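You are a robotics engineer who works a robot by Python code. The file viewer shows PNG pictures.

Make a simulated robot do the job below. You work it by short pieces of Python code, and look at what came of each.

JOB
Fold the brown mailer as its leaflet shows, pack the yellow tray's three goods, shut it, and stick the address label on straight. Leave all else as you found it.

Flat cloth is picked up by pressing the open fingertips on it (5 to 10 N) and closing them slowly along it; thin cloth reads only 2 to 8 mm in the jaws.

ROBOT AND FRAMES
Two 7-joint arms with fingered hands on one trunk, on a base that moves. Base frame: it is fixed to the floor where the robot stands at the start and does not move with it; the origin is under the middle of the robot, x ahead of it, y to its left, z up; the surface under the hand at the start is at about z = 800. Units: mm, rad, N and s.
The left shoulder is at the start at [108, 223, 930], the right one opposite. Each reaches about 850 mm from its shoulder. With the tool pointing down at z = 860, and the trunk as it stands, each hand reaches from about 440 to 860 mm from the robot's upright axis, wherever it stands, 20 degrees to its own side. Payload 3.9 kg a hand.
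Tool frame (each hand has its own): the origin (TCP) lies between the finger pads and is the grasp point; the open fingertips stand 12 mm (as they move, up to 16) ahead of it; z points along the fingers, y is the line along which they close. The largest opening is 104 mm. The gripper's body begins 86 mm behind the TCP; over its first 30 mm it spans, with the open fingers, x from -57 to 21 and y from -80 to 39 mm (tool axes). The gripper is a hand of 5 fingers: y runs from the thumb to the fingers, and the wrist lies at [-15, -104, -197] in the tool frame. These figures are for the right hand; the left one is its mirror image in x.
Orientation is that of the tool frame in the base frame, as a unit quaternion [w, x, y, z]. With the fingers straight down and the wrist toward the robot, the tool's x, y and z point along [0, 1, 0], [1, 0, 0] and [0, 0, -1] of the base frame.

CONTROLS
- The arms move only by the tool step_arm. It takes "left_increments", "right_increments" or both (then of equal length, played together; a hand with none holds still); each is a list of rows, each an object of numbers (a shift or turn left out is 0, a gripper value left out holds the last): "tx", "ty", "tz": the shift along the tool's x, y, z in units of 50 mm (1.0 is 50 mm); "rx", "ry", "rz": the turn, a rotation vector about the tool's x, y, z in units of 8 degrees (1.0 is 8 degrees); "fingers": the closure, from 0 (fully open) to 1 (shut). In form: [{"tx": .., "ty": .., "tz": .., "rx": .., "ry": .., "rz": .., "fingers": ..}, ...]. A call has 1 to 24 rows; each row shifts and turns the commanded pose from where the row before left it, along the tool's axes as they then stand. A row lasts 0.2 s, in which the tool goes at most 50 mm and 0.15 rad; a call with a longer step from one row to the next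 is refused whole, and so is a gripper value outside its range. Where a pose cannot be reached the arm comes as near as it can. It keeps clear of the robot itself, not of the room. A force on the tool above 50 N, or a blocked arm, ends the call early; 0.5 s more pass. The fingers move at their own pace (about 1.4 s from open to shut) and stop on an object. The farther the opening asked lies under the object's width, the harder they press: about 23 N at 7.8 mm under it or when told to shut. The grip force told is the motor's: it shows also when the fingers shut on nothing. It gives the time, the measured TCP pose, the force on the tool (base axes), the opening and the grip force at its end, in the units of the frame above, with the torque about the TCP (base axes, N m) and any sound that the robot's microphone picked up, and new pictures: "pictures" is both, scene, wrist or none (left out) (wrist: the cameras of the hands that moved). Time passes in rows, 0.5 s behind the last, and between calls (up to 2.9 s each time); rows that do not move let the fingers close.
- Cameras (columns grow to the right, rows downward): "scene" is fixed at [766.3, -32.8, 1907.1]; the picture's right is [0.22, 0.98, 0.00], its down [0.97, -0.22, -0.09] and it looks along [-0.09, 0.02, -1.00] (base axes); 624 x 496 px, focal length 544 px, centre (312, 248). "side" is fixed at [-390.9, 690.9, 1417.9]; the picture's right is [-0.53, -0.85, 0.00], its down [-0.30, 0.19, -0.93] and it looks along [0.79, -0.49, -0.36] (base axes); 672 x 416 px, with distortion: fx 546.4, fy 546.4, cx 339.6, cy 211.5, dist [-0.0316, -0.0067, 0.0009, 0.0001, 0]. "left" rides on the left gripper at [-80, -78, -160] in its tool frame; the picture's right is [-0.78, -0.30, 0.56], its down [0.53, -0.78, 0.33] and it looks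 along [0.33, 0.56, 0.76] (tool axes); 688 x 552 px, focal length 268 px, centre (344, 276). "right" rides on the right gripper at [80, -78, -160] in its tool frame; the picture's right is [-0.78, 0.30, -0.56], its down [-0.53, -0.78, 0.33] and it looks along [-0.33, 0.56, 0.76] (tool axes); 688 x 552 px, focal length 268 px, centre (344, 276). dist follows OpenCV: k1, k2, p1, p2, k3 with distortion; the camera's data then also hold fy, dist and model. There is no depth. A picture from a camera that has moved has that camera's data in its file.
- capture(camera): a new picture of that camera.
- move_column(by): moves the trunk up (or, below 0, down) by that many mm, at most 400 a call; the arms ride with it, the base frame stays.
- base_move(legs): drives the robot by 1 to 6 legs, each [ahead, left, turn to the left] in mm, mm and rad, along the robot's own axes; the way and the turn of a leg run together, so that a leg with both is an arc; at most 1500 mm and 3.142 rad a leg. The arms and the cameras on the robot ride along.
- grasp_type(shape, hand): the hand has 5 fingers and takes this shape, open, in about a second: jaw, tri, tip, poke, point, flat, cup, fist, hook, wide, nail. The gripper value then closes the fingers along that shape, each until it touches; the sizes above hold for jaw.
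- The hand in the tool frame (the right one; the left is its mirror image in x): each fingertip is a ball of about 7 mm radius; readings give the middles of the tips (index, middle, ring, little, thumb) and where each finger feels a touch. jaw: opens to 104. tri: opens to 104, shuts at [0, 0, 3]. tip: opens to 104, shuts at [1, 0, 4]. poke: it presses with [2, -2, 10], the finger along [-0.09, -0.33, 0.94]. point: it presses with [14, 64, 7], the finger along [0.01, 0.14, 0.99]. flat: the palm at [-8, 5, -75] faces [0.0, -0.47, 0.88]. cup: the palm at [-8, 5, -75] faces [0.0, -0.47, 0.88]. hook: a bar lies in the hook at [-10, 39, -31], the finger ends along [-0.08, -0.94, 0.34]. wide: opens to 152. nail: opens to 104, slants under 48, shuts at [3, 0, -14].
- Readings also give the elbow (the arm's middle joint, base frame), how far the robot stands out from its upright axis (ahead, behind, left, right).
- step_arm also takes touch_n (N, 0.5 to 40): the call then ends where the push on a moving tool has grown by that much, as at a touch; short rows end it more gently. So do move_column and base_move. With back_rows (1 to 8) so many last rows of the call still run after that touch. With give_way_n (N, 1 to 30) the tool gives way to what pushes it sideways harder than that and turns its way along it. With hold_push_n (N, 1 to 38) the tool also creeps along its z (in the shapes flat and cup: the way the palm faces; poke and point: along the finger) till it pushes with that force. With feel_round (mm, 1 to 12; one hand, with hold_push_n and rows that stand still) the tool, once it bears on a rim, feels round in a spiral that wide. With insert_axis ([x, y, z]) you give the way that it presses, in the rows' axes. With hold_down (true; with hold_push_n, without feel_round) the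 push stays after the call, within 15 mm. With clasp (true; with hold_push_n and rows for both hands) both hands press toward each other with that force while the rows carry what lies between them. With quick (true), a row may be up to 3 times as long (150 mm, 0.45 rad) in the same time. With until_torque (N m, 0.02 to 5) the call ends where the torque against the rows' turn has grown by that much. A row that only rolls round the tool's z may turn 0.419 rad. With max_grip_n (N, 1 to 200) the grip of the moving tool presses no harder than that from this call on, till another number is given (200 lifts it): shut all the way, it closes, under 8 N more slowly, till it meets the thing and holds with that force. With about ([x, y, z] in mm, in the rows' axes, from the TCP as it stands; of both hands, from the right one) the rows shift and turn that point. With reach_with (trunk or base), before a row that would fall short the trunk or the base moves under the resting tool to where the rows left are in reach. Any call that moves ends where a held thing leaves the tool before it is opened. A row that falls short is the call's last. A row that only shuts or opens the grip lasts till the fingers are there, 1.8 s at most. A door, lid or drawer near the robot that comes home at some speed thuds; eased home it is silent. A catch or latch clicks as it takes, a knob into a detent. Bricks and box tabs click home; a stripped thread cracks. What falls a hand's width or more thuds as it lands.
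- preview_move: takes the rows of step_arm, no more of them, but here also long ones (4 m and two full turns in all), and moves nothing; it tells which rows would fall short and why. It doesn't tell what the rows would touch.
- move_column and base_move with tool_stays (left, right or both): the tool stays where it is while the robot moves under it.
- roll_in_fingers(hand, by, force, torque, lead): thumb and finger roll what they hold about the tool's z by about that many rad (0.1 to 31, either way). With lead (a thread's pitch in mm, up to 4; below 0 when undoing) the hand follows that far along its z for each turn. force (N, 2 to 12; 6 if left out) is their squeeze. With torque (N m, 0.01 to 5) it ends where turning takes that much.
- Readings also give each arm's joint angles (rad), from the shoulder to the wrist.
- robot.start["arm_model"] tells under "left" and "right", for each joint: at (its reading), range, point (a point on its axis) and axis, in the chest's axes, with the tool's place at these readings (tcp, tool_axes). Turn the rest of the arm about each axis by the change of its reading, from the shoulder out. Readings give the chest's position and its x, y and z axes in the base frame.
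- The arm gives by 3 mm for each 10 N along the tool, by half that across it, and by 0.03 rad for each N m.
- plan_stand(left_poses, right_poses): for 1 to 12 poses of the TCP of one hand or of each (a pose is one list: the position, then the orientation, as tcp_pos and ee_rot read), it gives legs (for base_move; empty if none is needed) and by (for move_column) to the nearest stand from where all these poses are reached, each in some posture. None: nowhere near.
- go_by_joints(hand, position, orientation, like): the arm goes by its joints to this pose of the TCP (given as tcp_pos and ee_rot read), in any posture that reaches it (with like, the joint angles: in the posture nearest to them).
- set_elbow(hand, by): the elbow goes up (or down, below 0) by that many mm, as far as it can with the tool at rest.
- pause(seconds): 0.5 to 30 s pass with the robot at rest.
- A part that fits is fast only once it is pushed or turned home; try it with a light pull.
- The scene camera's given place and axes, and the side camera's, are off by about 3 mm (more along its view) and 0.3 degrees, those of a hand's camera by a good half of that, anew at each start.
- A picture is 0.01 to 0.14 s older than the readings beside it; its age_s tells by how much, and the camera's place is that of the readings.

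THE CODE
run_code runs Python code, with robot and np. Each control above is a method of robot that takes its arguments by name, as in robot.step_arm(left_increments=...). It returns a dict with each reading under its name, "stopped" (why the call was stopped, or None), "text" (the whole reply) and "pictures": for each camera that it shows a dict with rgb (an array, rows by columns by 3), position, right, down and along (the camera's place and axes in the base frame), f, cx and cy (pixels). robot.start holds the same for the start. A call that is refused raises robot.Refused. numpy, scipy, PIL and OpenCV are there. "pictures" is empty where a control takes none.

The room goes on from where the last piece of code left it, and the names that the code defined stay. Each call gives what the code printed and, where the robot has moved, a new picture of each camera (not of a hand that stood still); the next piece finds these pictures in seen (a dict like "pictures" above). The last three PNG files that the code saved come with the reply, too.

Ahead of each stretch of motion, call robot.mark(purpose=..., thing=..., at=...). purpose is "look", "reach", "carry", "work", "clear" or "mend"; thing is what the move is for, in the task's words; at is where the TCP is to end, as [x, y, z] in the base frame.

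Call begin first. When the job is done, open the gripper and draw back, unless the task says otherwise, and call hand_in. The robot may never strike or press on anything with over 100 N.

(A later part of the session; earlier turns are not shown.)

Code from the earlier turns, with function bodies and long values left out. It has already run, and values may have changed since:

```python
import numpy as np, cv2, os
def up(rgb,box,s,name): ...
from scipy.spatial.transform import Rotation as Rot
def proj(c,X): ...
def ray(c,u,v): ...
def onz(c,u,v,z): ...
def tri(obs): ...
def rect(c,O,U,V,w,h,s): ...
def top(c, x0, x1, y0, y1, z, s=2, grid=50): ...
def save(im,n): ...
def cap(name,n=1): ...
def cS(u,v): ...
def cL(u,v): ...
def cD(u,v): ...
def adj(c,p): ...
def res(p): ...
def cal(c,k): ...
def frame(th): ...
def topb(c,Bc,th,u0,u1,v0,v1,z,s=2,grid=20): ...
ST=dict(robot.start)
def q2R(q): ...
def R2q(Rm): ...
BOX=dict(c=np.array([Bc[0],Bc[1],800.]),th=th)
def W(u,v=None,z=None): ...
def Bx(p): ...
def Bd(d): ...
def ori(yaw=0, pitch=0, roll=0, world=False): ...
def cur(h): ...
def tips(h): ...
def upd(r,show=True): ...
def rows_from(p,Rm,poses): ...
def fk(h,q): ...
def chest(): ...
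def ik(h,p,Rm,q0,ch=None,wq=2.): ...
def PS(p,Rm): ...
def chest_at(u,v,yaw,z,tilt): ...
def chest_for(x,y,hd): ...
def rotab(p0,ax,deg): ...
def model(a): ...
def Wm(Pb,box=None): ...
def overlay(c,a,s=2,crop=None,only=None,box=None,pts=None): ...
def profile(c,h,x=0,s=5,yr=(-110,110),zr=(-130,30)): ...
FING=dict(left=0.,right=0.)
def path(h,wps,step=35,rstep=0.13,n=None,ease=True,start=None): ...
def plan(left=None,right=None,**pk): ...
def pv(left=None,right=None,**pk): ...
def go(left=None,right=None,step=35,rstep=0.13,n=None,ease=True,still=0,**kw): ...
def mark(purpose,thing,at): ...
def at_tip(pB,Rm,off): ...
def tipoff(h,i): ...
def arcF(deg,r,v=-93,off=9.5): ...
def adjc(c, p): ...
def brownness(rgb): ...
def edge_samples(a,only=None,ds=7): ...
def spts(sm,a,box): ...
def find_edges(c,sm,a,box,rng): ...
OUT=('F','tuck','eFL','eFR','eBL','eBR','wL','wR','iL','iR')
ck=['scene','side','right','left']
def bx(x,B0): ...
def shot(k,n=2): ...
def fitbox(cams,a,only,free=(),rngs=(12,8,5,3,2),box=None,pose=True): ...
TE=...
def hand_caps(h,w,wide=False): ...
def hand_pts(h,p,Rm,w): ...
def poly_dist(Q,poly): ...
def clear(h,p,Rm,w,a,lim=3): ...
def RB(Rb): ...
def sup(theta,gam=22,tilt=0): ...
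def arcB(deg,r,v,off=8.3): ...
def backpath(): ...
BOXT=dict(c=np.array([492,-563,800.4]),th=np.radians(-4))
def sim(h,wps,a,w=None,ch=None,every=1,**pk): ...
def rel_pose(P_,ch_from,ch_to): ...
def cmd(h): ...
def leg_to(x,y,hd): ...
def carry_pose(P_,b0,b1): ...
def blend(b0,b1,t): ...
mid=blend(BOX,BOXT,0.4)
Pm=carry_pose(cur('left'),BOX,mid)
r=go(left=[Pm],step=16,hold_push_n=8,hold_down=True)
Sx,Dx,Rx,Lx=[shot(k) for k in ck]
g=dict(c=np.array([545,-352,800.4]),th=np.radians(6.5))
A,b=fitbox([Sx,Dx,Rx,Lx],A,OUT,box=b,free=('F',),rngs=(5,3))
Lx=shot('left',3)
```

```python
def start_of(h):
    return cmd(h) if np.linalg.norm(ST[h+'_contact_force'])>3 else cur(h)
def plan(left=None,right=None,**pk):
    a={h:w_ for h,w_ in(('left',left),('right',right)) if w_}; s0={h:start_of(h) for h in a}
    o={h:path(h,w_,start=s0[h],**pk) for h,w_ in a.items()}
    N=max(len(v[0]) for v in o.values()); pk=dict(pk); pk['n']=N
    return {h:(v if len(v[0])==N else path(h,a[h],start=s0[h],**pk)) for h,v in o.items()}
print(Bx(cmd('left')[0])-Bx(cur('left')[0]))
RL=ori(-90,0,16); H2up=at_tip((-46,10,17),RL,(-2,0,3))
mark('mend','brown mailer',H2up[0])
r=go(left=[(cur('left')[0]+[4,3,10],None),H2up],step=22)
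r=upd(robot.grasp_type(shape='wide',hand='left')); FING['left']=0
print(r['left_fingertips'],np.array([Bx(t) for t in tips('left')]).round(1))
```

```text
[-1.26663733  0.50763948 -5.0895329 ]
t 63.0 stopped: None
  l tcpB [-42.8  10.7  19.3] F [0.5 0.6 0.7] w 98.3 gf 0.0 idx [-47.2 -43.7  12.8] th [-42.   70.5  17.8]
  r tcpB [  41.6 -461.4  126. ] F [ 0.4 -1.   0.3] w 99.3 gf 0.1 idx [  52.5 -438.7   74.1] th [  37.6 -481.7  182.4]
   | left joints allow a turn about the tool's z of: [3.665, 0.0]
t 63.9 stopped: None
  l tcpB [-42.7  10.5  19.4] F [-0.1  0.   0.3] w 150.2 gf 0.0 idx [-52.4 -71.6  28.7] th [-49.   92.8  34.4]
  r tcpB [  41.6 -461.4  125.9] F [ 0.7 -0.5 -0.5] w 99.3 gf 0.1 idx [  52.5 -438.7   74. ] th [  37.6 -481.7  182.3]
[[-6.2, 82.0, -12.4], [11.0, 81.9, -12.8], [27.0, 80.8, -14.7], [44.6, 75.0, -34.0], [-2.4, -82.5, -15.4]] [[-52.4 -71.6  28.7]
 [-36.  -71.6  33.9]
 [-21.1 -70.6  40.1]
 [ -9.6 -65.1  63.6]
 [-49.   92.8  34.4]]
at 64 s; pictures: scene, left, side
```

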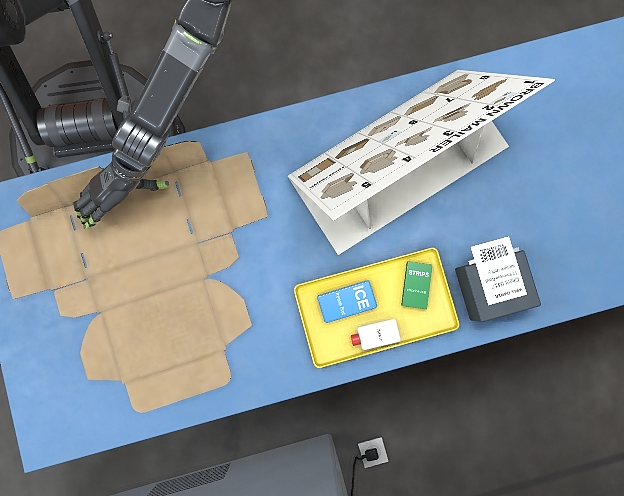

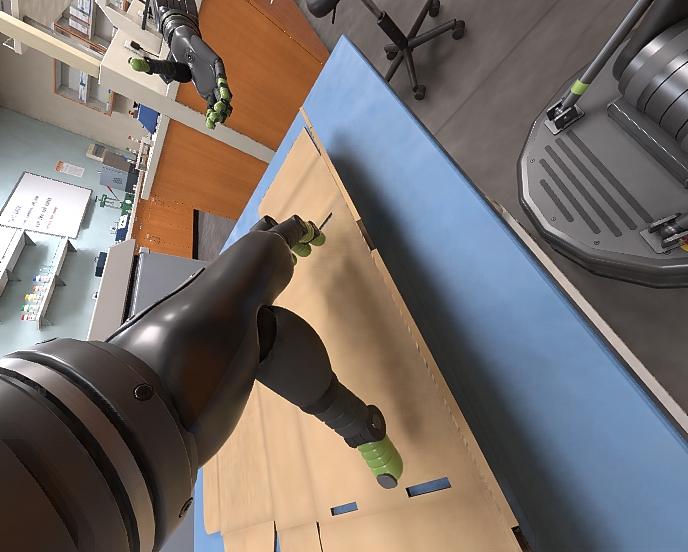

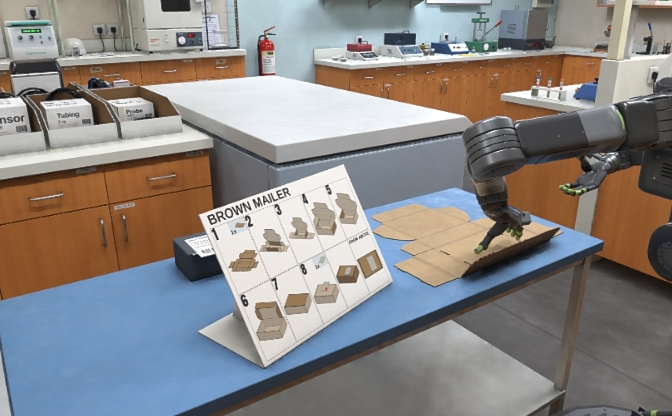

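```python
def level(h,Rm,dz=1.0):
    tp=np.array(ST[h+'_fingertips']); best=None
    for a_ in np.arange(-6,6,.05):
        R2_=Rm@Rot.from_rotvec([np.radians(a_),0,0]).as_matrix(); zz=(tp@R2_.T)[:,2]; e=abs(zz[4]-zz[:3].min()-dz)
        if best is None or e<best[0]: best=(e,R2_,zz[:3].min())
    return best[1],best[2]
p,Rm=cur('left'); R2_,zl=level('left',Rm)
p2=p+frame(BOX['th'])[0]*4; p2[2]=800.4+10.5-zl
mark('work','brown mailer (hold the base down)',p2)
rows=path('left',[(p2,R2_)],step=14)[0]
r=upd(robot.step_arm(left_increments=rows+[{'tz':0.}]*3,hold_push_n=7,hold_down=True))
b0=dict(BOX); mid=blend(BOX,BOXT,0.4); Pm=carry_pose(cur('left'),BOX,mid); PT=carry_pose(cur('left'),BOX,BOXT)
mark('carry','brown mailer',PT[0])
o=path('left',[Pm],step=16)[0]
r=upd(robot.step_arm(left_increments=o,hold_push_n=7,hold_down=True))
Sx,Dx,Rx,Lx=[shot(k) for k in ck]
A,b=fitbox([Sx],dict(F=62),OUT,box=mid,rngs=(14,8,5,3))
print(mid['c'],np.degrees(mid['th'])); save(overlay(Sx,A,3,(0,120,320,430),box=b),'a.png')
```

```text
t 65.4 stopped: None
  l tcpB [-37.1   9.8  -5.8] F [-2.3 -2.   6.4] w 151.8 gf 0.0 idx [-47.6 -72.8   7.7] th [-40.2  94.2   8.5]
  r tcpB [  40.6 -462.7  126.2] F [ 0.1 -0.5  0.2] w 99.3 gf 0.1 idx [  51.5 -439.8   74.3] th [  36.6 -483.1  182.5]
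   | left_mean force: [-1.74, -0.33, 6.7]
   | left_still pressing with: 7
   | left_touch: [[-8.7, 84.5, -10.2], -, -, -, [-2.1, -84.4, -10.1]]
   | right_mean force: [-0.3, -0.35, 0.02]
   | left joints allow a turn about the tool's z of: [3.665, 0.0]
t 67.4 stopped: None
  l tcpB [-63.5 -70.1  -5.6] F [ 1.   3.2 10.1] w 152.1 gf 0.0 idx [ -79.8 -152.     6.9] th [-60.8  14.4   8.3]
  r tcpB [  40.9 -462.3  126.3] F [ 0.5 -0.   1.1] w 99.3 gf 0.0 idx [  51.8 -439.5   74.4] th [  36.8 -482.5  182.7]
   | left_still pressing with: 7
   | left_touch: [[-9.0, 85.7, -9.7], -, -, -, [-0.7, -84.5, -9.6]]
   | left joints allow a turn about the tool's z of: [3.84, -3.142]
fit n [179] med 0.16 [ 527.9 -421.6  800.4] 3.16 {'F': 62}
[ 523.21615174 -435.82230811  800.4       ] 1.759696128601678
at 67 s; pictures: scene, left, side, a.png
```

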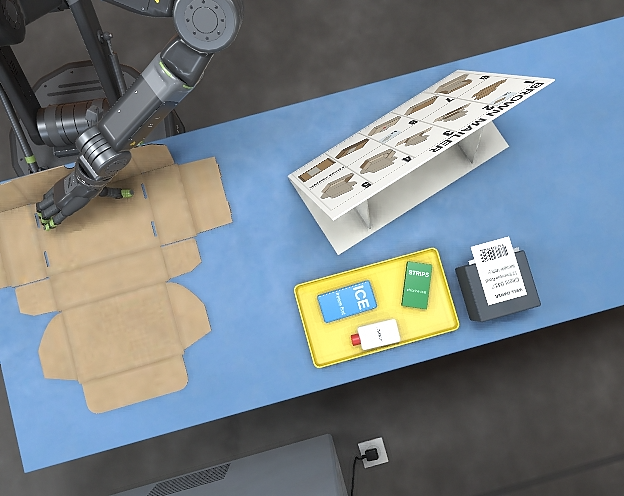

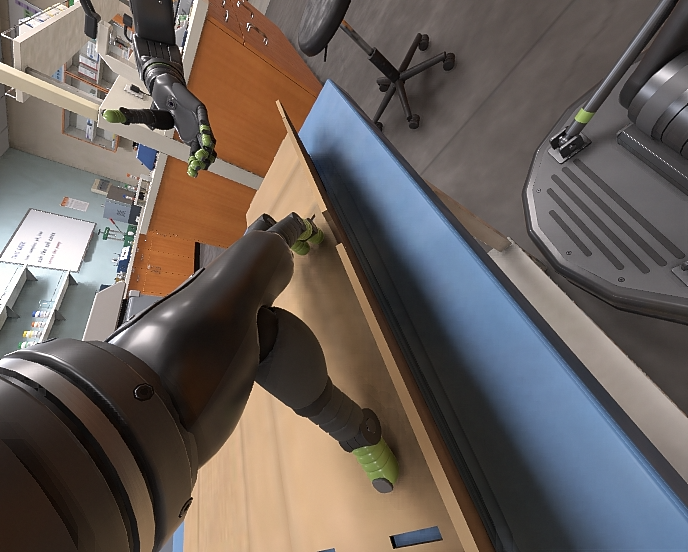

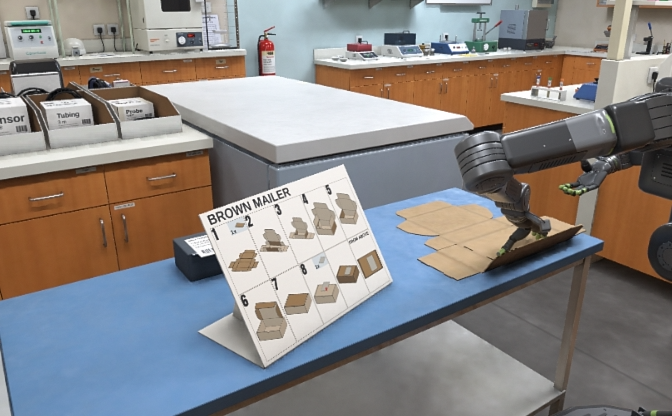

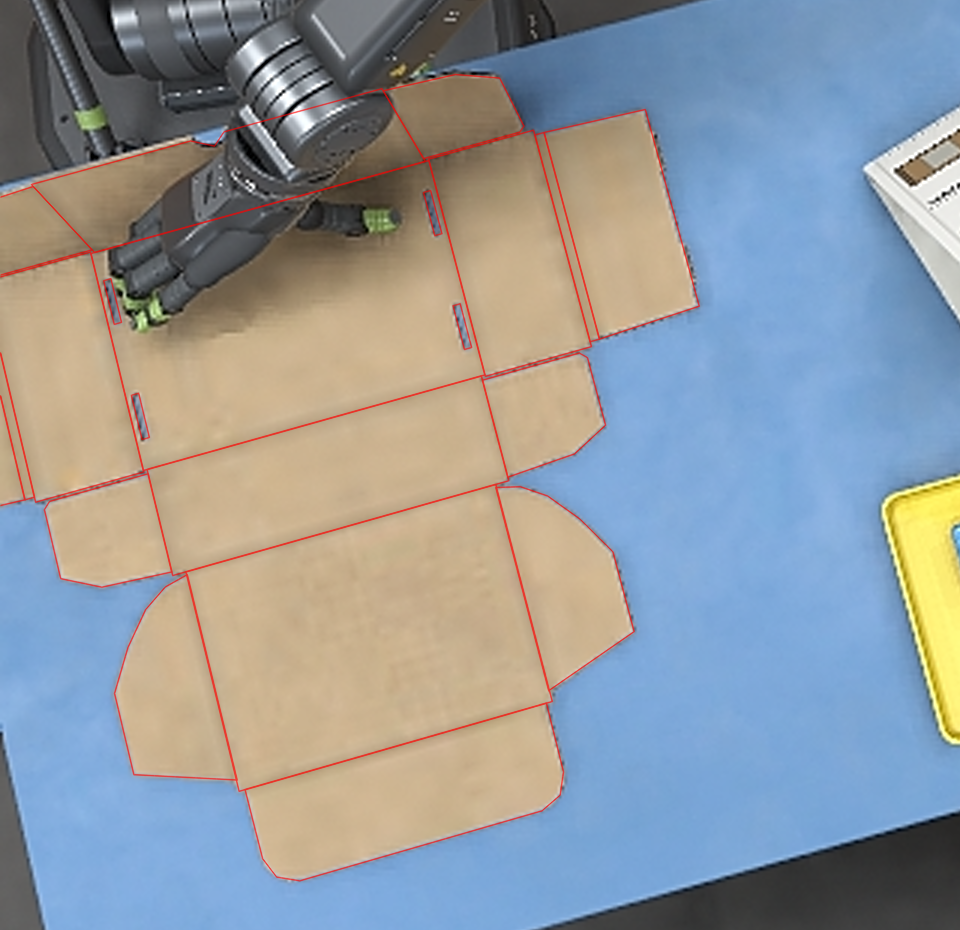

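```python
BOX.update(b); print(Bx(cur('left')[0]),ST['left_fingertips'])
PT=carry_pose(cur('left'),BOX,dict(c=BOXT['c']+[-3,-10,0],th=BOXT['th']-np.radians(0.7)))
mark('carry','brown mailer',PT[0])
o=path('left',[PT],step=22)[0]
r=upd(robot.step_arm(left_increments=o,hold_push_n=7,hold_down=True))
Sx,Dx,Rx,Lx=[shot(k) for k in ck]
A,b=fitbox([Sx],dict(F=62),OUT,box=BOXT,rngs=(14,8,5,3))
A,b=fitbox([Sx,Dx,Rx,Lx],A,OUT,box=b,rngs=(5,3))
BOX.update(b); print(np.array([Bx(t) for t in tips('left')]).round(1),Bx(TE[0]),Bx(TE[1]))
save(overlay(Sx,A,3,(0,120,320,430),box=b),'a.png');save(overlay(Rx,A,2,box=b),'b.png')
```

```text
[-40.48386601  -3.1311768   -5.6       ] [[-6.0, 83.1, -13.6], [10.1, 83.3, -14.1], [26.5, 83.5, -17.3], [44.4, 75.7, -36.1], [0.2, -84.2, -15.7]]
t 69.5 stopped: None
  l tcpB [ -89.2 -146.1   -3.8] F [1.8 3.3 9.5] w 152.1 gf 0.0 idx [-113.4 -224.4    9.9] th [-78.7 -62.2  10.2]
  r tcpB [  80.6 -391.1  126.2] F [ 0.7  0.7 -0.5] w 99.3 gf 0.0 idx [  90.5 -367.8   74.3] th [  77.4 -411.7  182.5]
   | left_still pressing with: 7
   | left_touch: [[-9.6, 85.2, -10.1], -, -, -, [-1.6, -83.6, -9.8]]
   | left joints allow a turn about the tool's z of: [4.014, -2.094]
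fit n [117] med 0.17 [ 491.5 -563.8  800.4] -3.32 {'F': 62}
fit n [116, 98, 103, 27] med 0.45 [ 490.5 -562.9  800.4] -3.54 {'F': 62}
[[-57.7 -92.8   9.9]
 [-41.9 -95.4  13.7]
 [-27.  -96.4  21.3]
 [-14.6 -89.   44.2]
 [-42.2  72.3  10.2]] [ -80.73613598 -117.75991806    0.        ] [490.99924015 -54.85986768   0.        ]
at 70 s; pictures: scene, left, side, a.png, b.png
```

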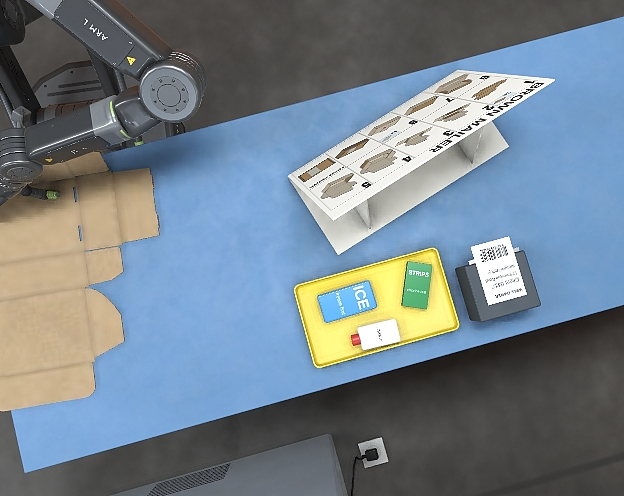

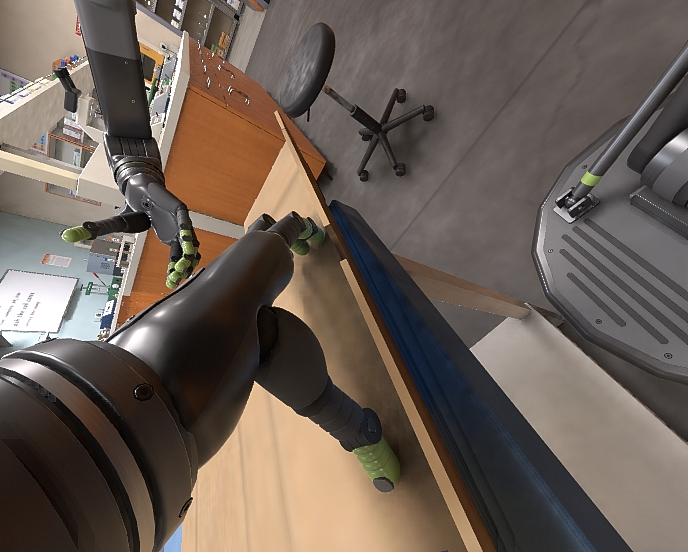

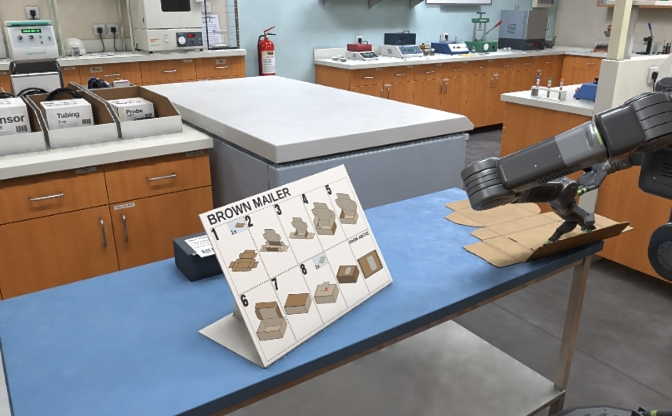

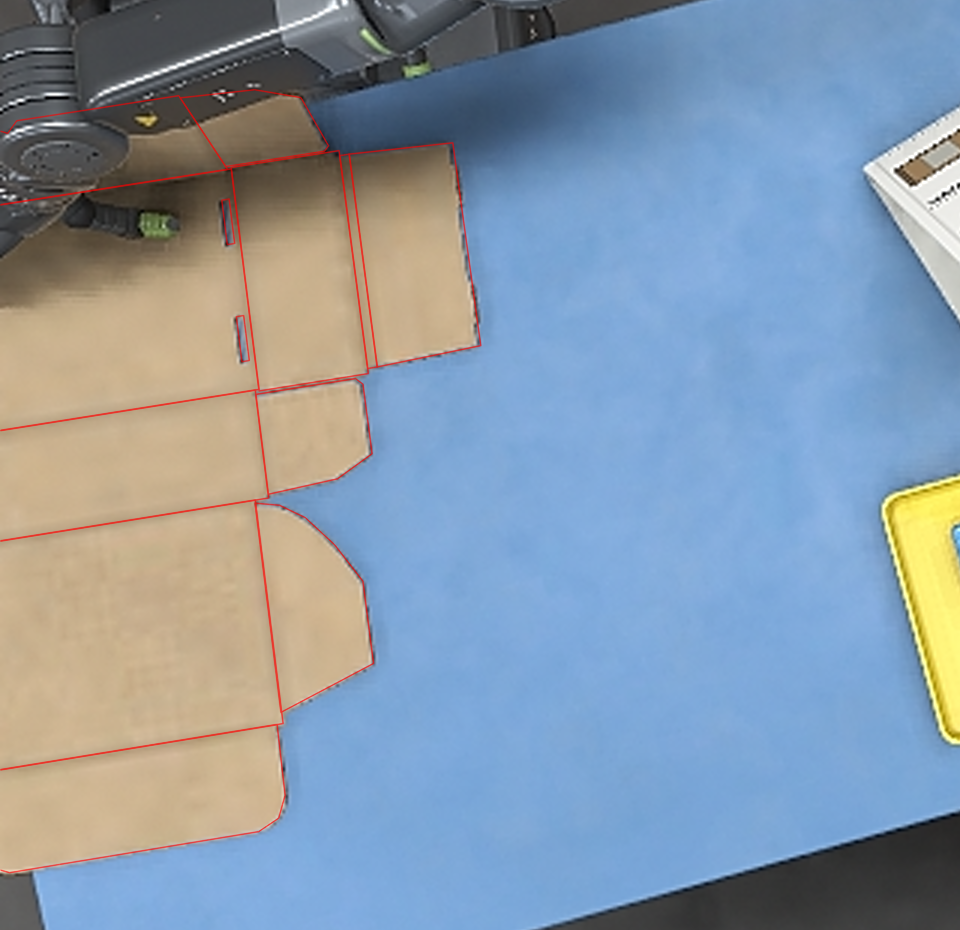

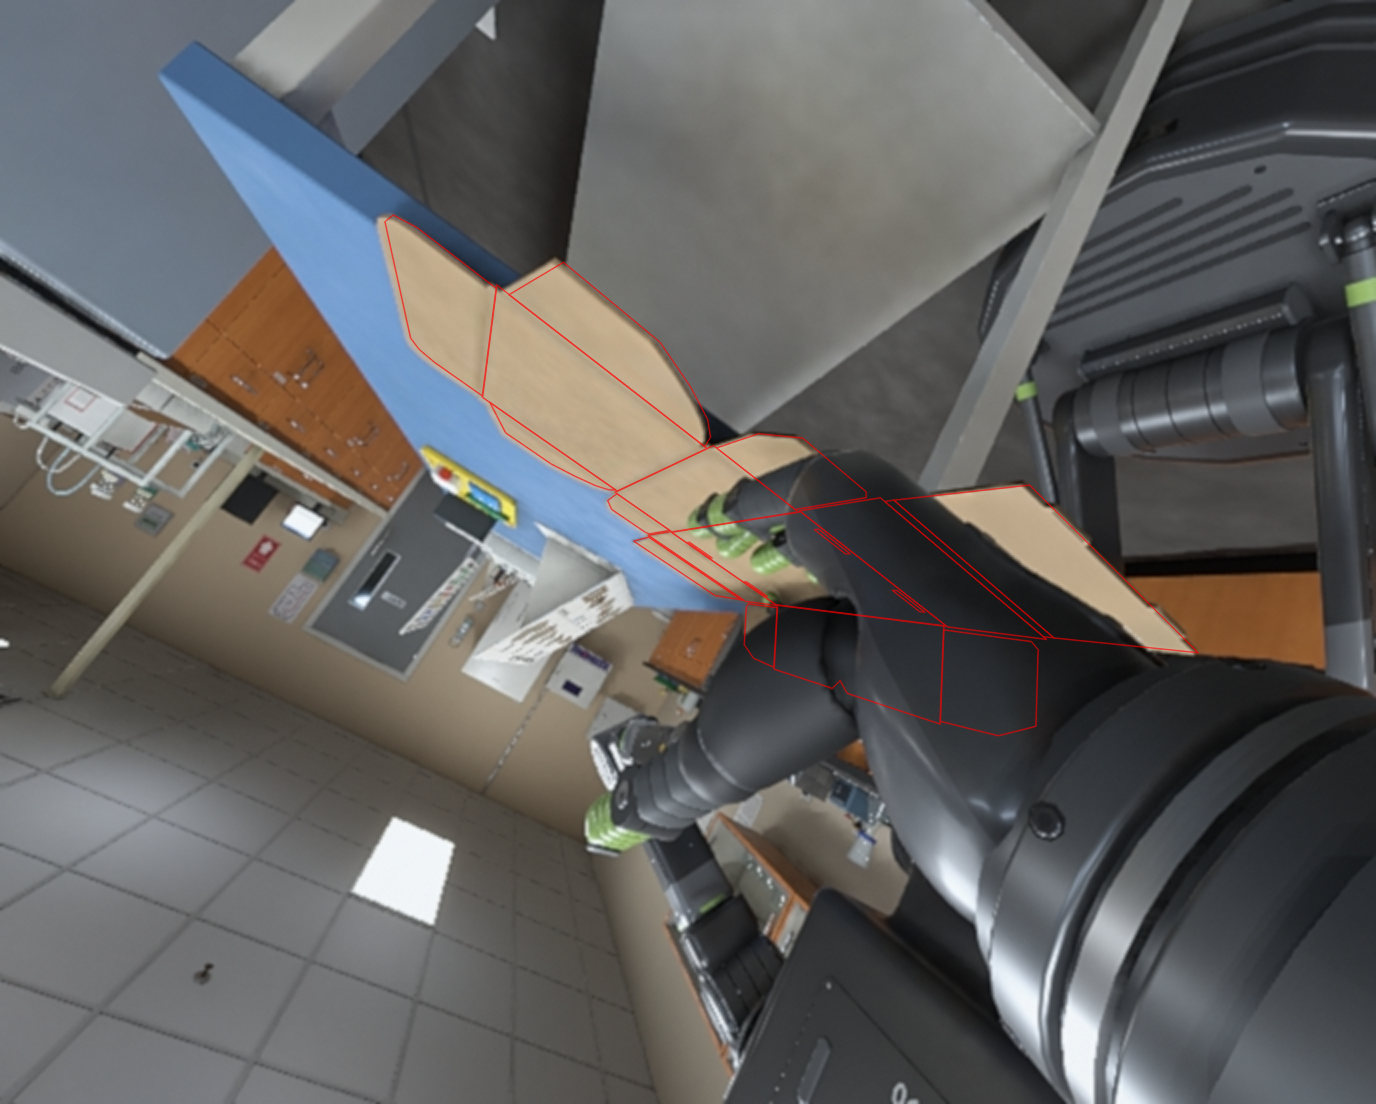

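```python
mark('work','brown mailer (hold the base down)',cur('left')[0])
r=upd(robot.step_arm(left_increments=[{'tz':0.}]*5,hold_push_n=28,hold_down=True))
print(ST['right_fingertips'],np.array([Bx(t) for t in tips('left')]).round(1))
MID=tipoff('right',1)
wps=[at_tip((146,-212,20),sup(0),MID),at_tip((144,-200,-18),sup(0),MID),at_tip((143.5,-160,-17),sup(0),MID),at_tip((143.5,-108,-11),sup(0),MID)]
sim('right',wps,dict(F=61),step=25)
```

```text
t 70.8 stopped: None
  l tcpB [-43.1 -14.2  -6.4] F [-3.3  7.1 26.2] w 151.4 gf 0.1 idx [-57.1 -97.3   8.7] th [-41.9  70.6   9.1]
  r tcpB [ 153.4 -234.   126.8] F [ 0.9 -0.7  0.7] w 99.3 gf 0.0 idx [ 160.6 -209.8   74.9] th [ 152.6 -254.6  183.2]
   | left_mean force: [-2.75, 6.55, 22.26]
   | left_still pressing with: 28
   | left_touch: [[-7.9, 87.6, -11.0], -, -, -, [-1.5, -85.6, -11.8]]
   | right_mean force: [-0.09, 0.02, 0.13]
   | left joints allow a turn about the tool's z of: [4.014, -2.094]
[[6.4, 57.3, 2.9], [-10.8, 59.3, 3.7], [-27.9, 58.7, 0.5], [-43.0, 57.3, -19.8], [-0.1, -60.0, 2.2]] [[-57.1 -97.3   8.7]
 [-42.1 -97.4  11.4]
 [-27.3 -98.3  19.1]
 [-14.5 -92.1  42.2]
 [-41.9  70.6   9.1]]
0 [ 155. -236.  115.] 0.0 [ 0.9  0.7 -1.1  0.9  2.6 -1.4  1.3] low midP 43 {}
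1 [ 156. -238.   92.] 0.0 [ 0.9  0.7 -1.1  0.8  2.6 -1.4  1.2] low midP 19 {}
2 [ 157. -237.   69.] 0.0 [ 0.9  0.6 -1.1  0.6  2.5 -1.5  1.1] low midP -4 {}
3 [ 155. -231.   41.] 0.0 [ 0.9  0.5 -1.2  0.5  2.5 -1.5  1. ] low midP -31 {}
4 [ 155. -218.   36.] 0.0 [ 0.9  0.5 -1.2  0.5  2.5 -1.5  1. ] low midP -37 {}
5 [ 154. -192.   36.] 0.0 [ 0.8  0.5 -1.2  0.6  2.5 -1.4  1.1] low midP -36 {}
6 [ 154. -168.   38.] 0.0 [ 0.8  0.5 -1.2  0.7  2.5 -1.3  1.1] low midP -34 {}
7 [ 154. -145.   41.] 0.0 [ 0.8  0.5 -1.2  0.7  2.5 -1.3  1.2] low midP -32 {}
8 [ 154. -134.   43.] 0.0 [ 0.8  0.5 -1.2  0.8  2.5 -1.2  1.2] low midP -30 {}
at 71 s; pictures: scene, side
```

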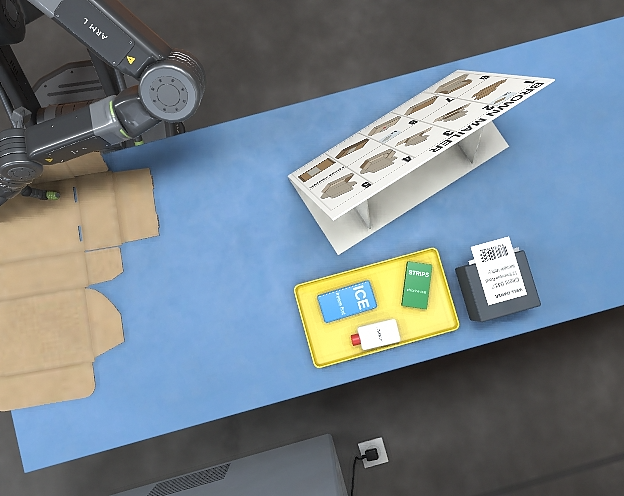

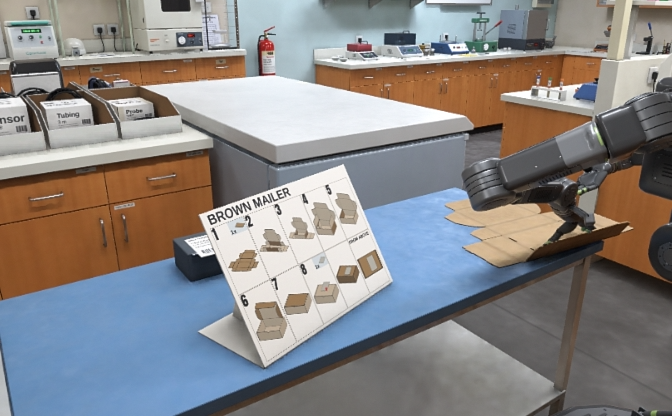

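```python
wps=[at_tip((146,-208,25),sup(0),MID),at_tip((144,-199,-17),sup(0),MID),at_tip((143.5,-160,-17),sup(0),MID),at_tip((143.5,-108,-11),sup(0),MID)]
mark('reach','brown mailer back wall',wps[-1][0])
r=go(right=wps,step=22)
Sx,Dx,Rx,Lx=[shot(k) for k in ck]
A,b=fitbox([Sx,Dx],dict(F=61),OUT,rngs=(5,3))
print(np.array([Bx(t) for t in tips('right')]).round(1))
save(overlay(Rx,A,2,box=b),'b.png')
```

```text
t 74.0 stopped: None
  l tcpB [-42.1 -15.7  -6.1] F [-2.8  5.1 27.4] w 151.5 gf 0.0 idx [-56.9 -97.1   8.5] th [-42.3  70.3   8. ]
  r tcpB [ 153.2 -134.9   39.9] F [ 0.3  0.  -0.4] w 99.3 gf 0.1 idx [ 159.6 -110.9  -12.2] th [ 153.1 -155.2   96.4]
   | left_still pressing with: 28
   | left_touch: [[-9.2, 88.4, -10.2], -, -, -, [-1.8, -84.5, -12.0]]
   | right joints allow a turn about the tool's z of: [0.349, -1.92]
fit n [118, 99] med 0.19 [ 491.4 -564.   800.4] -3.34 {'F': 61}
[[ 159.6 -110.9  -12.2]
 [ 142.4 -109.4  -13.8]
 [ 125.3 -112.5  -14.4]
 [ 110.1 -131.9  -20.6]
 [ 153.1 -155.2   96.4]]
at 74 s; pictures: scene, right, side, b.png
```

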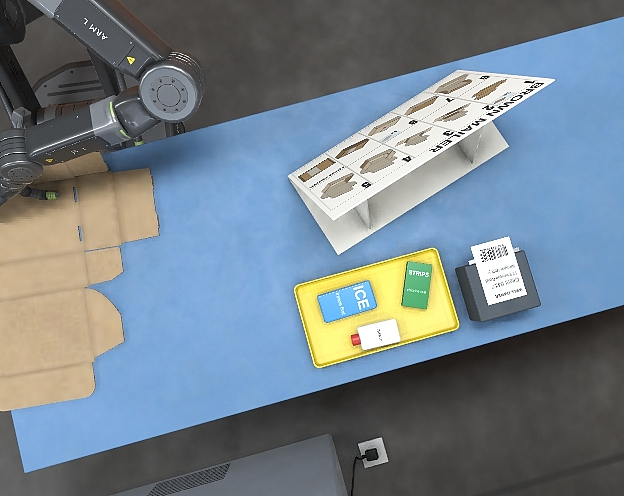

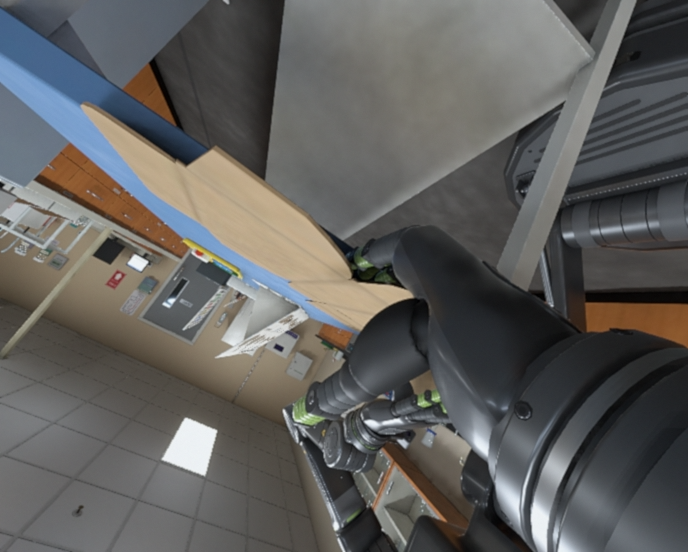

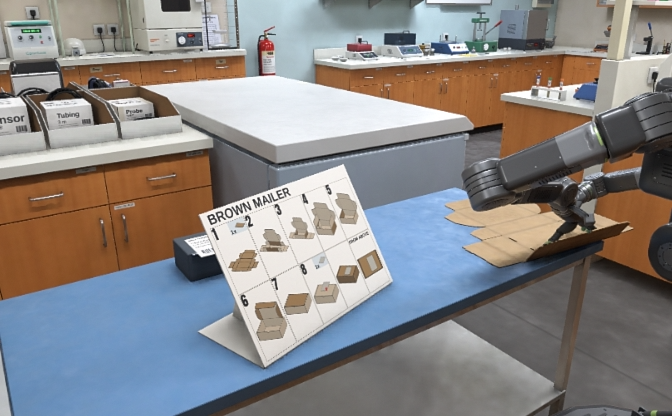

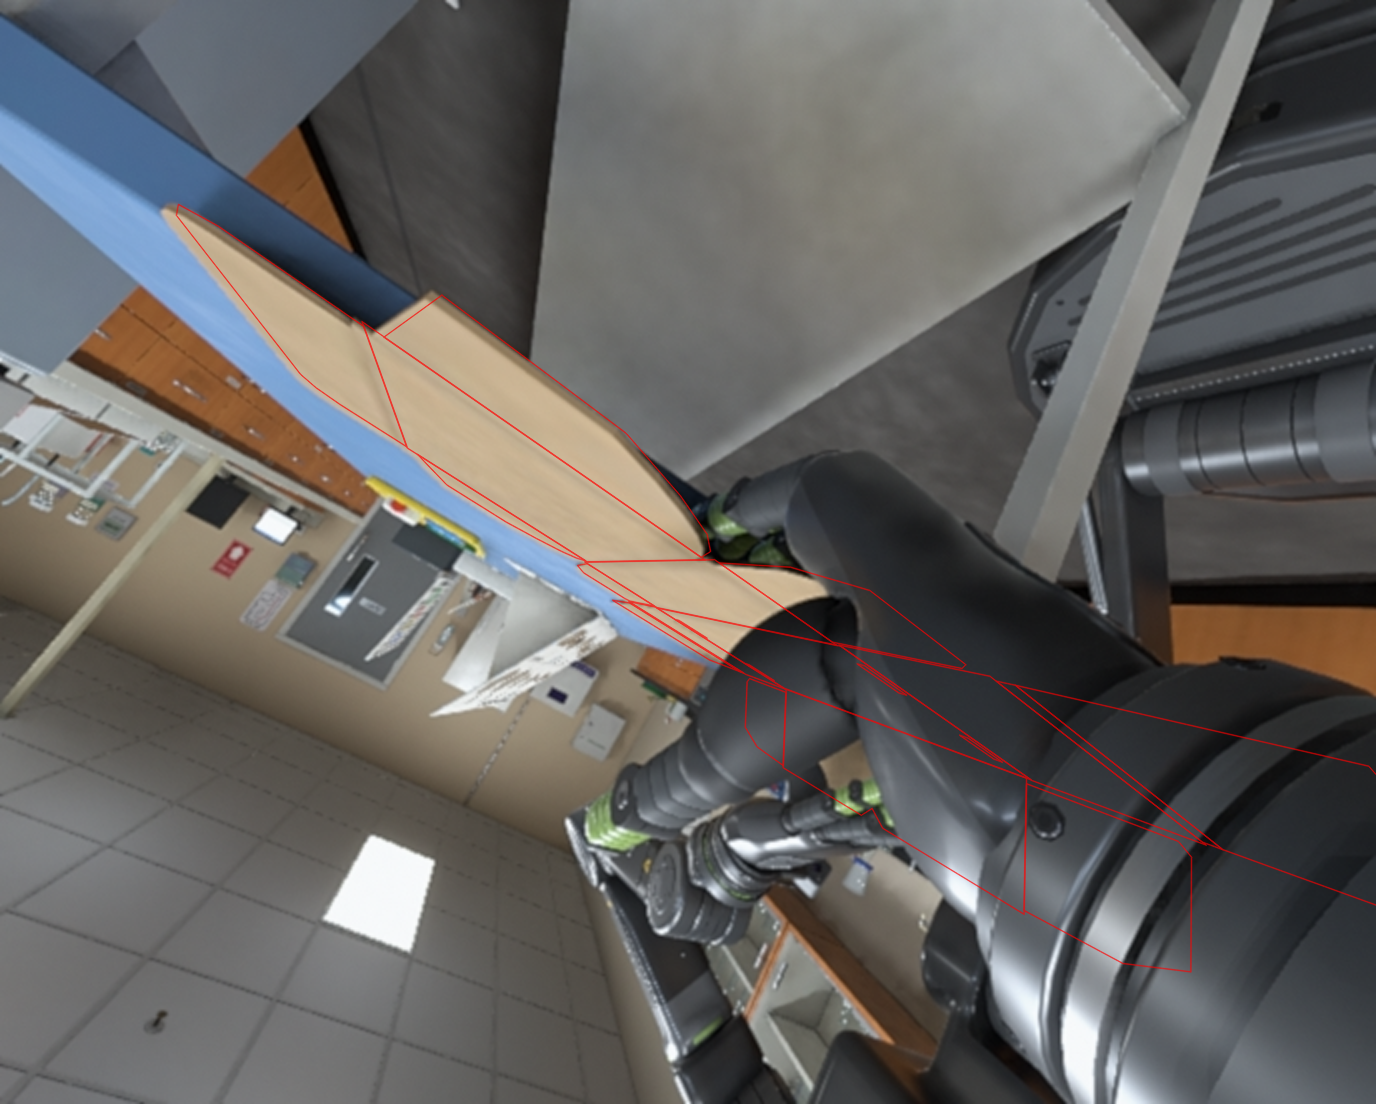

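```python
BOX.update(b); RING=tipoff('right',2); MID=tipoff('right',1)
bp=backpath()
wps=[P_ for d,P_ in bp if d<=100]
mark('work','brown mailer back wall',wps[-1][0])
r=go(right=wps,step=14,rstep=0.10,still=2)
Sx,Dx,Rx,Lx=[shot(k) for k in ck]
A,b=fitbox([Sx,Dx],dict(F=61,B=98),('iL','oL'),rngs=(8,5,3))
save(overlay(Sx,A,3,(0,120,320,430),box=b),'a.png');save(overlay(Rx,A,2,box=b),'b.png');save(overlay(Dx,A,4,(420,100,672,300),box=b),'c.png')
```

```text
t 78.3 stopped: None
  l tcpB [-43.6 -14.1  -6. ] F [-2.7  4.5 26.7] w 152.0 gf 0.1 idx [-58.6 -95.2   7.6] th [-43.   72.    7.8]
  r tcpB [  21.7 -130.1   72.3] F [ 2.9 -0.   0. ] w 101.3 gf 0.0 idx [  68.3 -107.3   86.2] th [ -33.9 -150.2   62.2]
   | left_mean force: [-2.73, 3.72, 27.01]
   | left_still pressing with: 28
   | left_touch: [[-8.4, 86.7, -9.5], -, -, -, [-0.7, -84.7, -11.7]]
   | right_mean force: [2.69, 0.1, -0.14]
   | right_touch: [[5.6, 48.2, 5.3], -, -, -, -]
   | right joints allow a turn about the tool's z of: [3.142, -1.222]
fit n [51, 53] med 0.24 [ 492.  -565.3  800.4] -3.35 {'F': 61, 'B': 98}
at 78 s; pictures: scene, right, side, a.png, b.png, c.png
```

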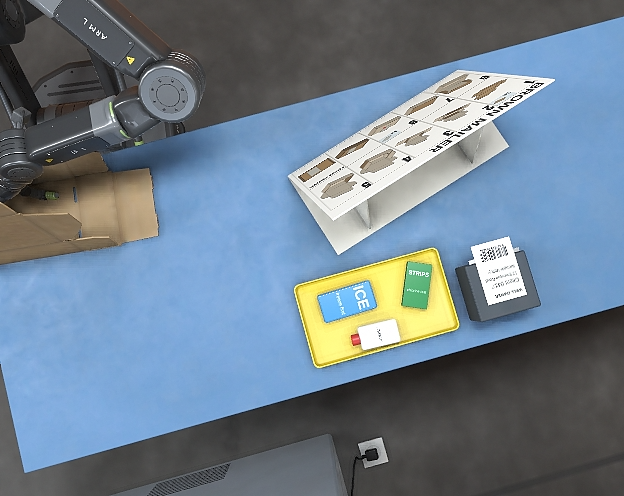

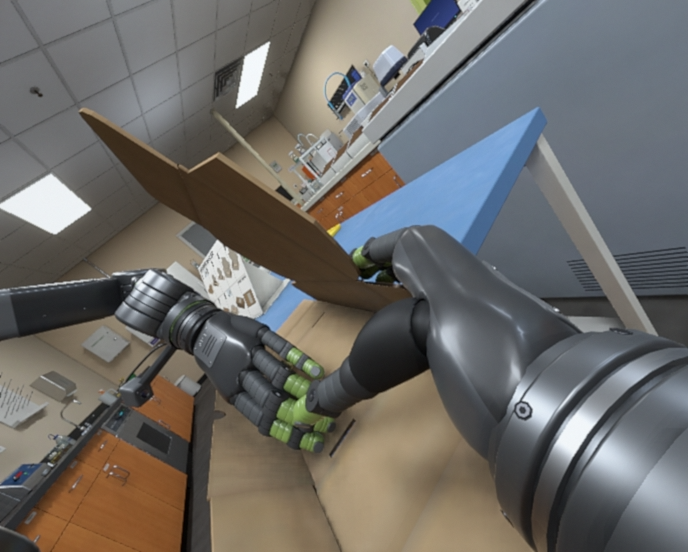

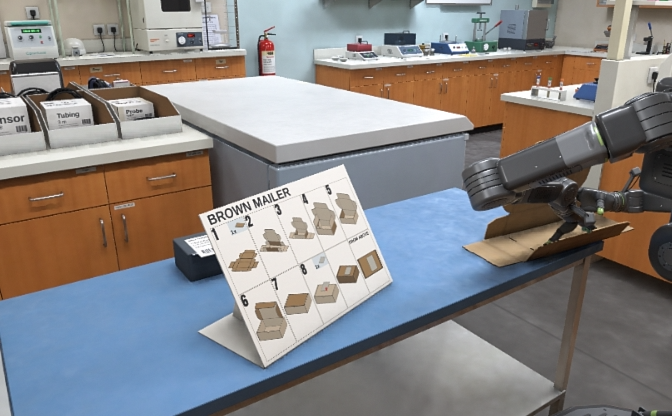

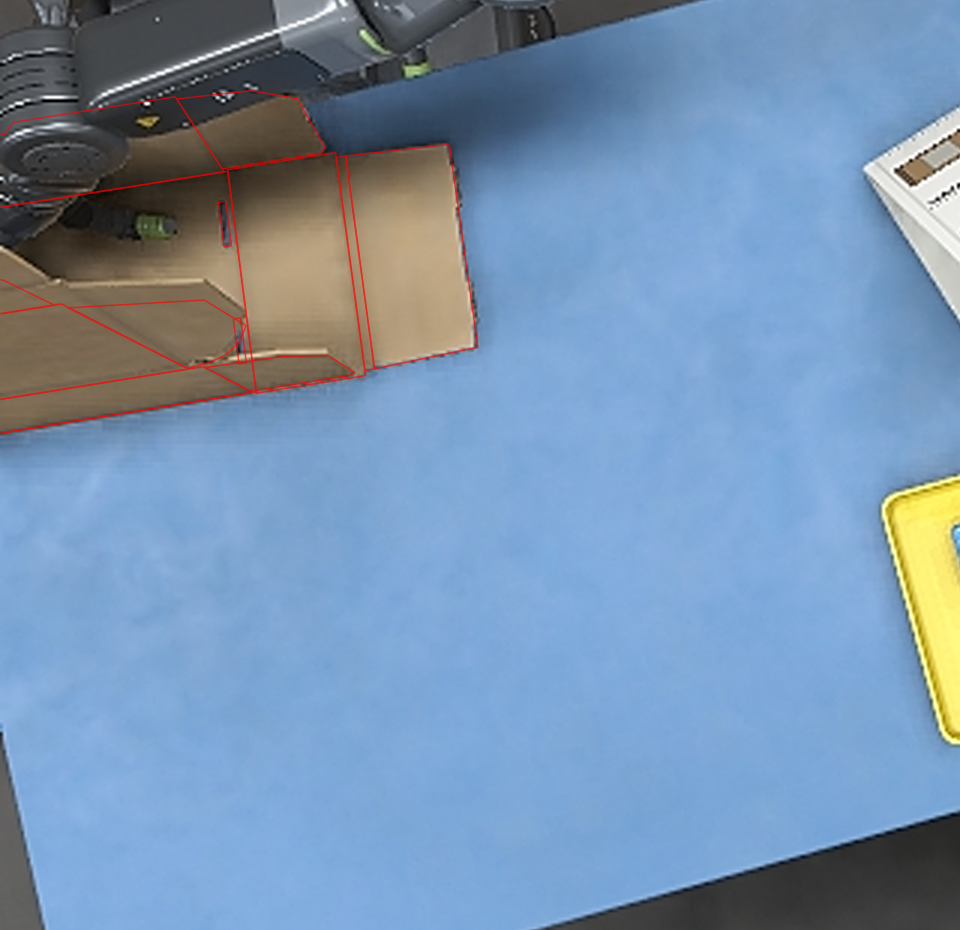

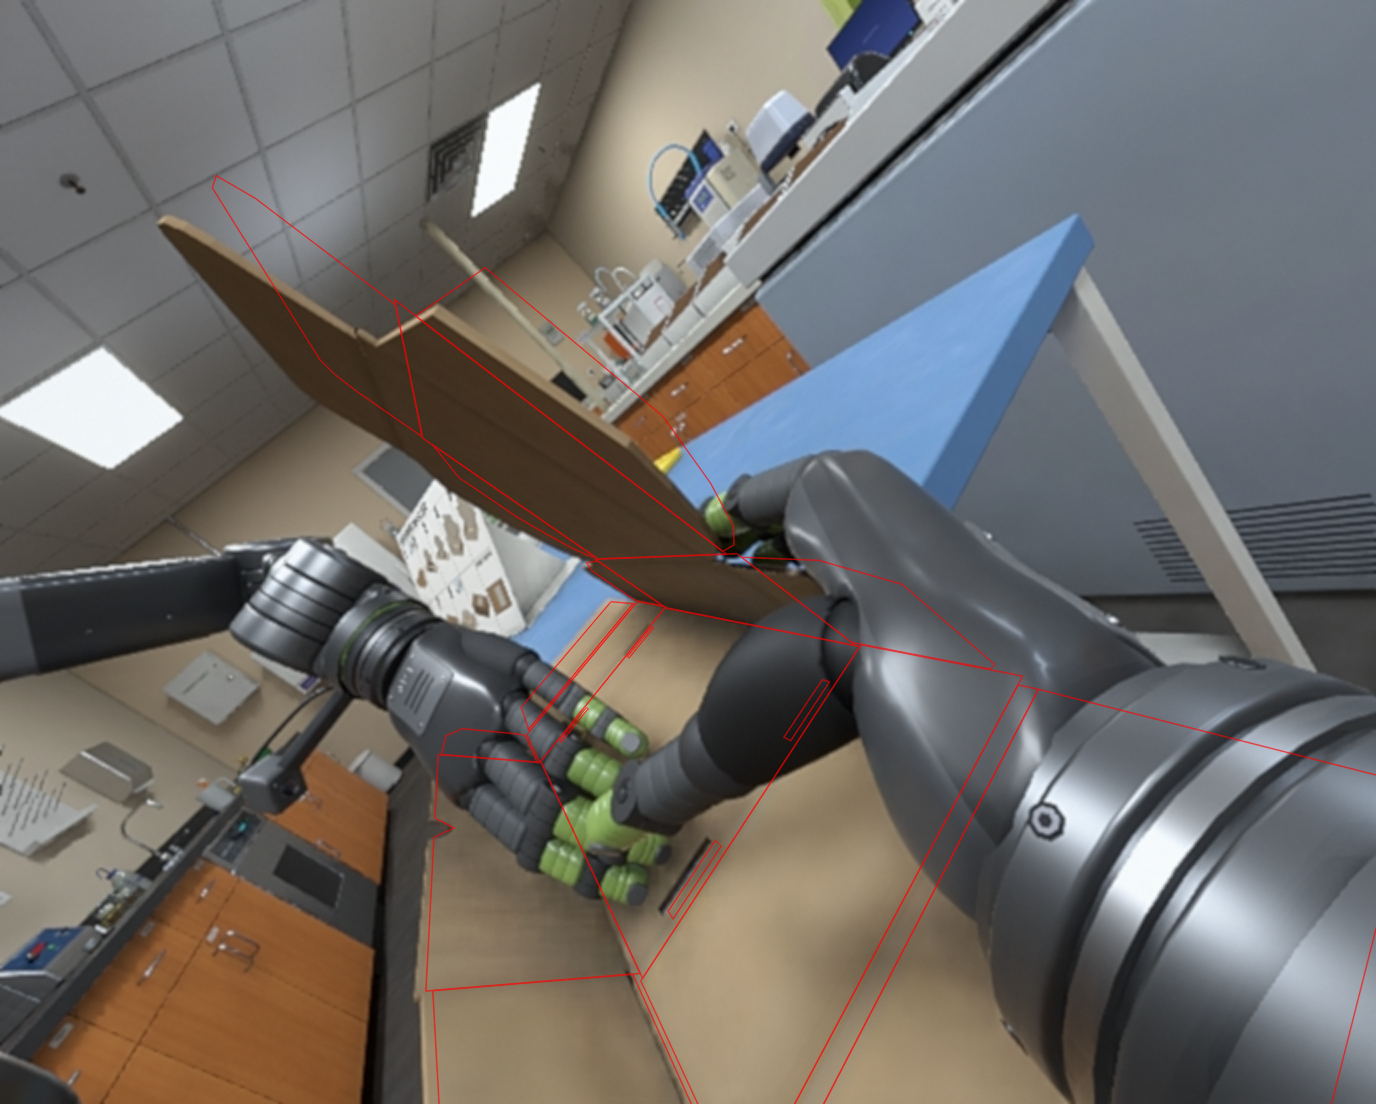

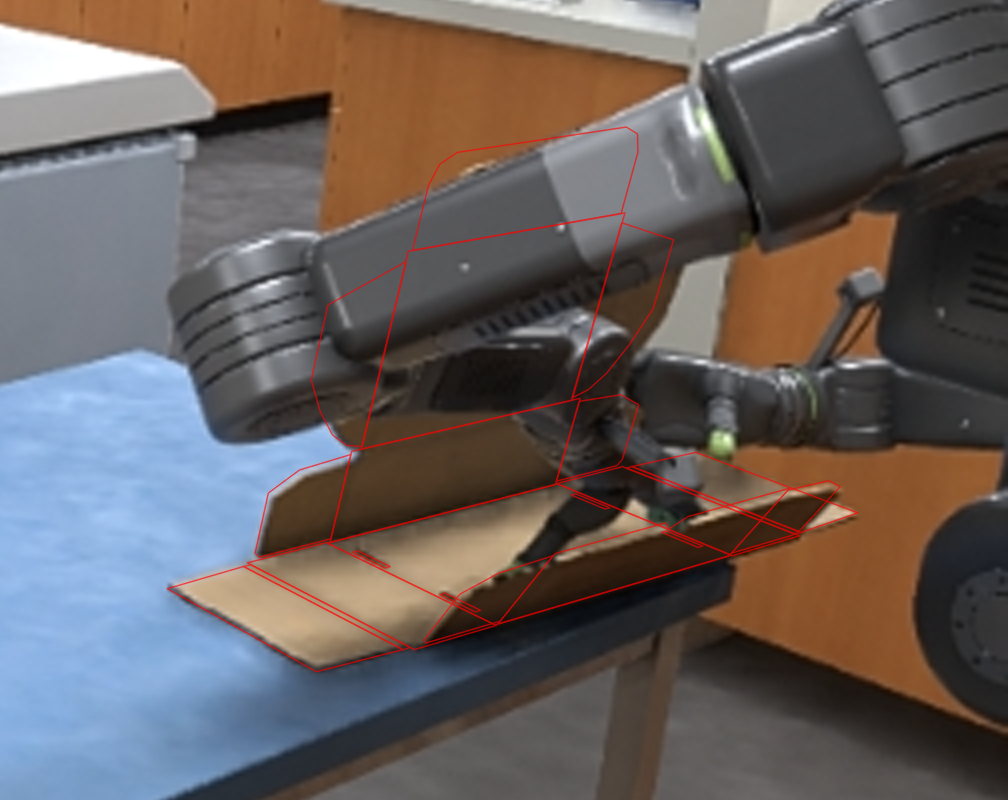

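```python
BOX.update(b); RING=tipoff('right',2); MID=tipoff('right',1); print(ST['right_fingertips'])
bp=backpath()
wps=[P_ for d,P_ in bp if d>100]
mark('work','brown mailer back wall',wps[-1][0])
r=go(right=wps,step=8,rstep=0.06,still=2)
print(np.array([Bx(t) for t in tips('right')]).round(1))
Sx,Dx,Rx,Lx=[shot(k) for k in ck]
A,b=fitbox([Sx,Dx],dict(F=61,B=140,lid=-18),('iL','oL'),rngs=(8,5,3))
save(overlay(Sx,A,5,(0,120,200,300),box=b),'a.png');save(overlay(Rx,A,2,box=b),'b.png');save(overlay(Dx,A,4,(420,100,672,300),box=b),'c.png')
```

```text
[[5.5, 53.3, 3.3], [-10.8, 59.3, 3.7], [-26.8, 58.9, -0.9], [-43.9, 56.8, -18.9], [-0.1, -60.0, 2.2]]
t 80.8 stopped: None
  l tcpB [-45.3 -14.8  -7. ] F [-5.5  5.8 30.3] w 152.0 gf 0.0 idx [-62.9 -95.5   8. ] th [-43.9  71.3   6.8]
  r tcpB [ -23.6 -124.2   58.9] F [14.4 -2.1  3.8] w 102.1 gf 0.1 idx [ 21.5 -99.3  74.8] th [ -78.2 -145.2   45.2]
   | left_mean force: [-4.74, 4.19, 28.26]
   | left_still pressing with: 28
   | left_touch: [[-10.3, 87.2, -9.8], -, -, -, [-1.2, -84.4, -12.3]]
   | right_mean force: [12.8, -3.52, 4.46]
   | right_touch: [[5.5, 50.5, 6.3], -, [-29.2, 57.8, 1.9], [-45.8, 45.3, -29.6], -]
   | right joints allow a turn about the tool's z of: [3.665, -2.443]
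[[  21.5  -99.3   74.8]
 [  31.8 -100.4   60.5]
 [  40.  -105.9   47.6]
 [  47.9 -127.6   37.7]
 [ -78.2 -145.2   45.2]]
fit n [51, 55] med 0.19 [ 489.2 -566.1  800.4] -4.72 {'F': 61, 'B': 140, 'lid': -18}
at 81 s; pictures: scene, right, side, a.png, b.png, c.png
```

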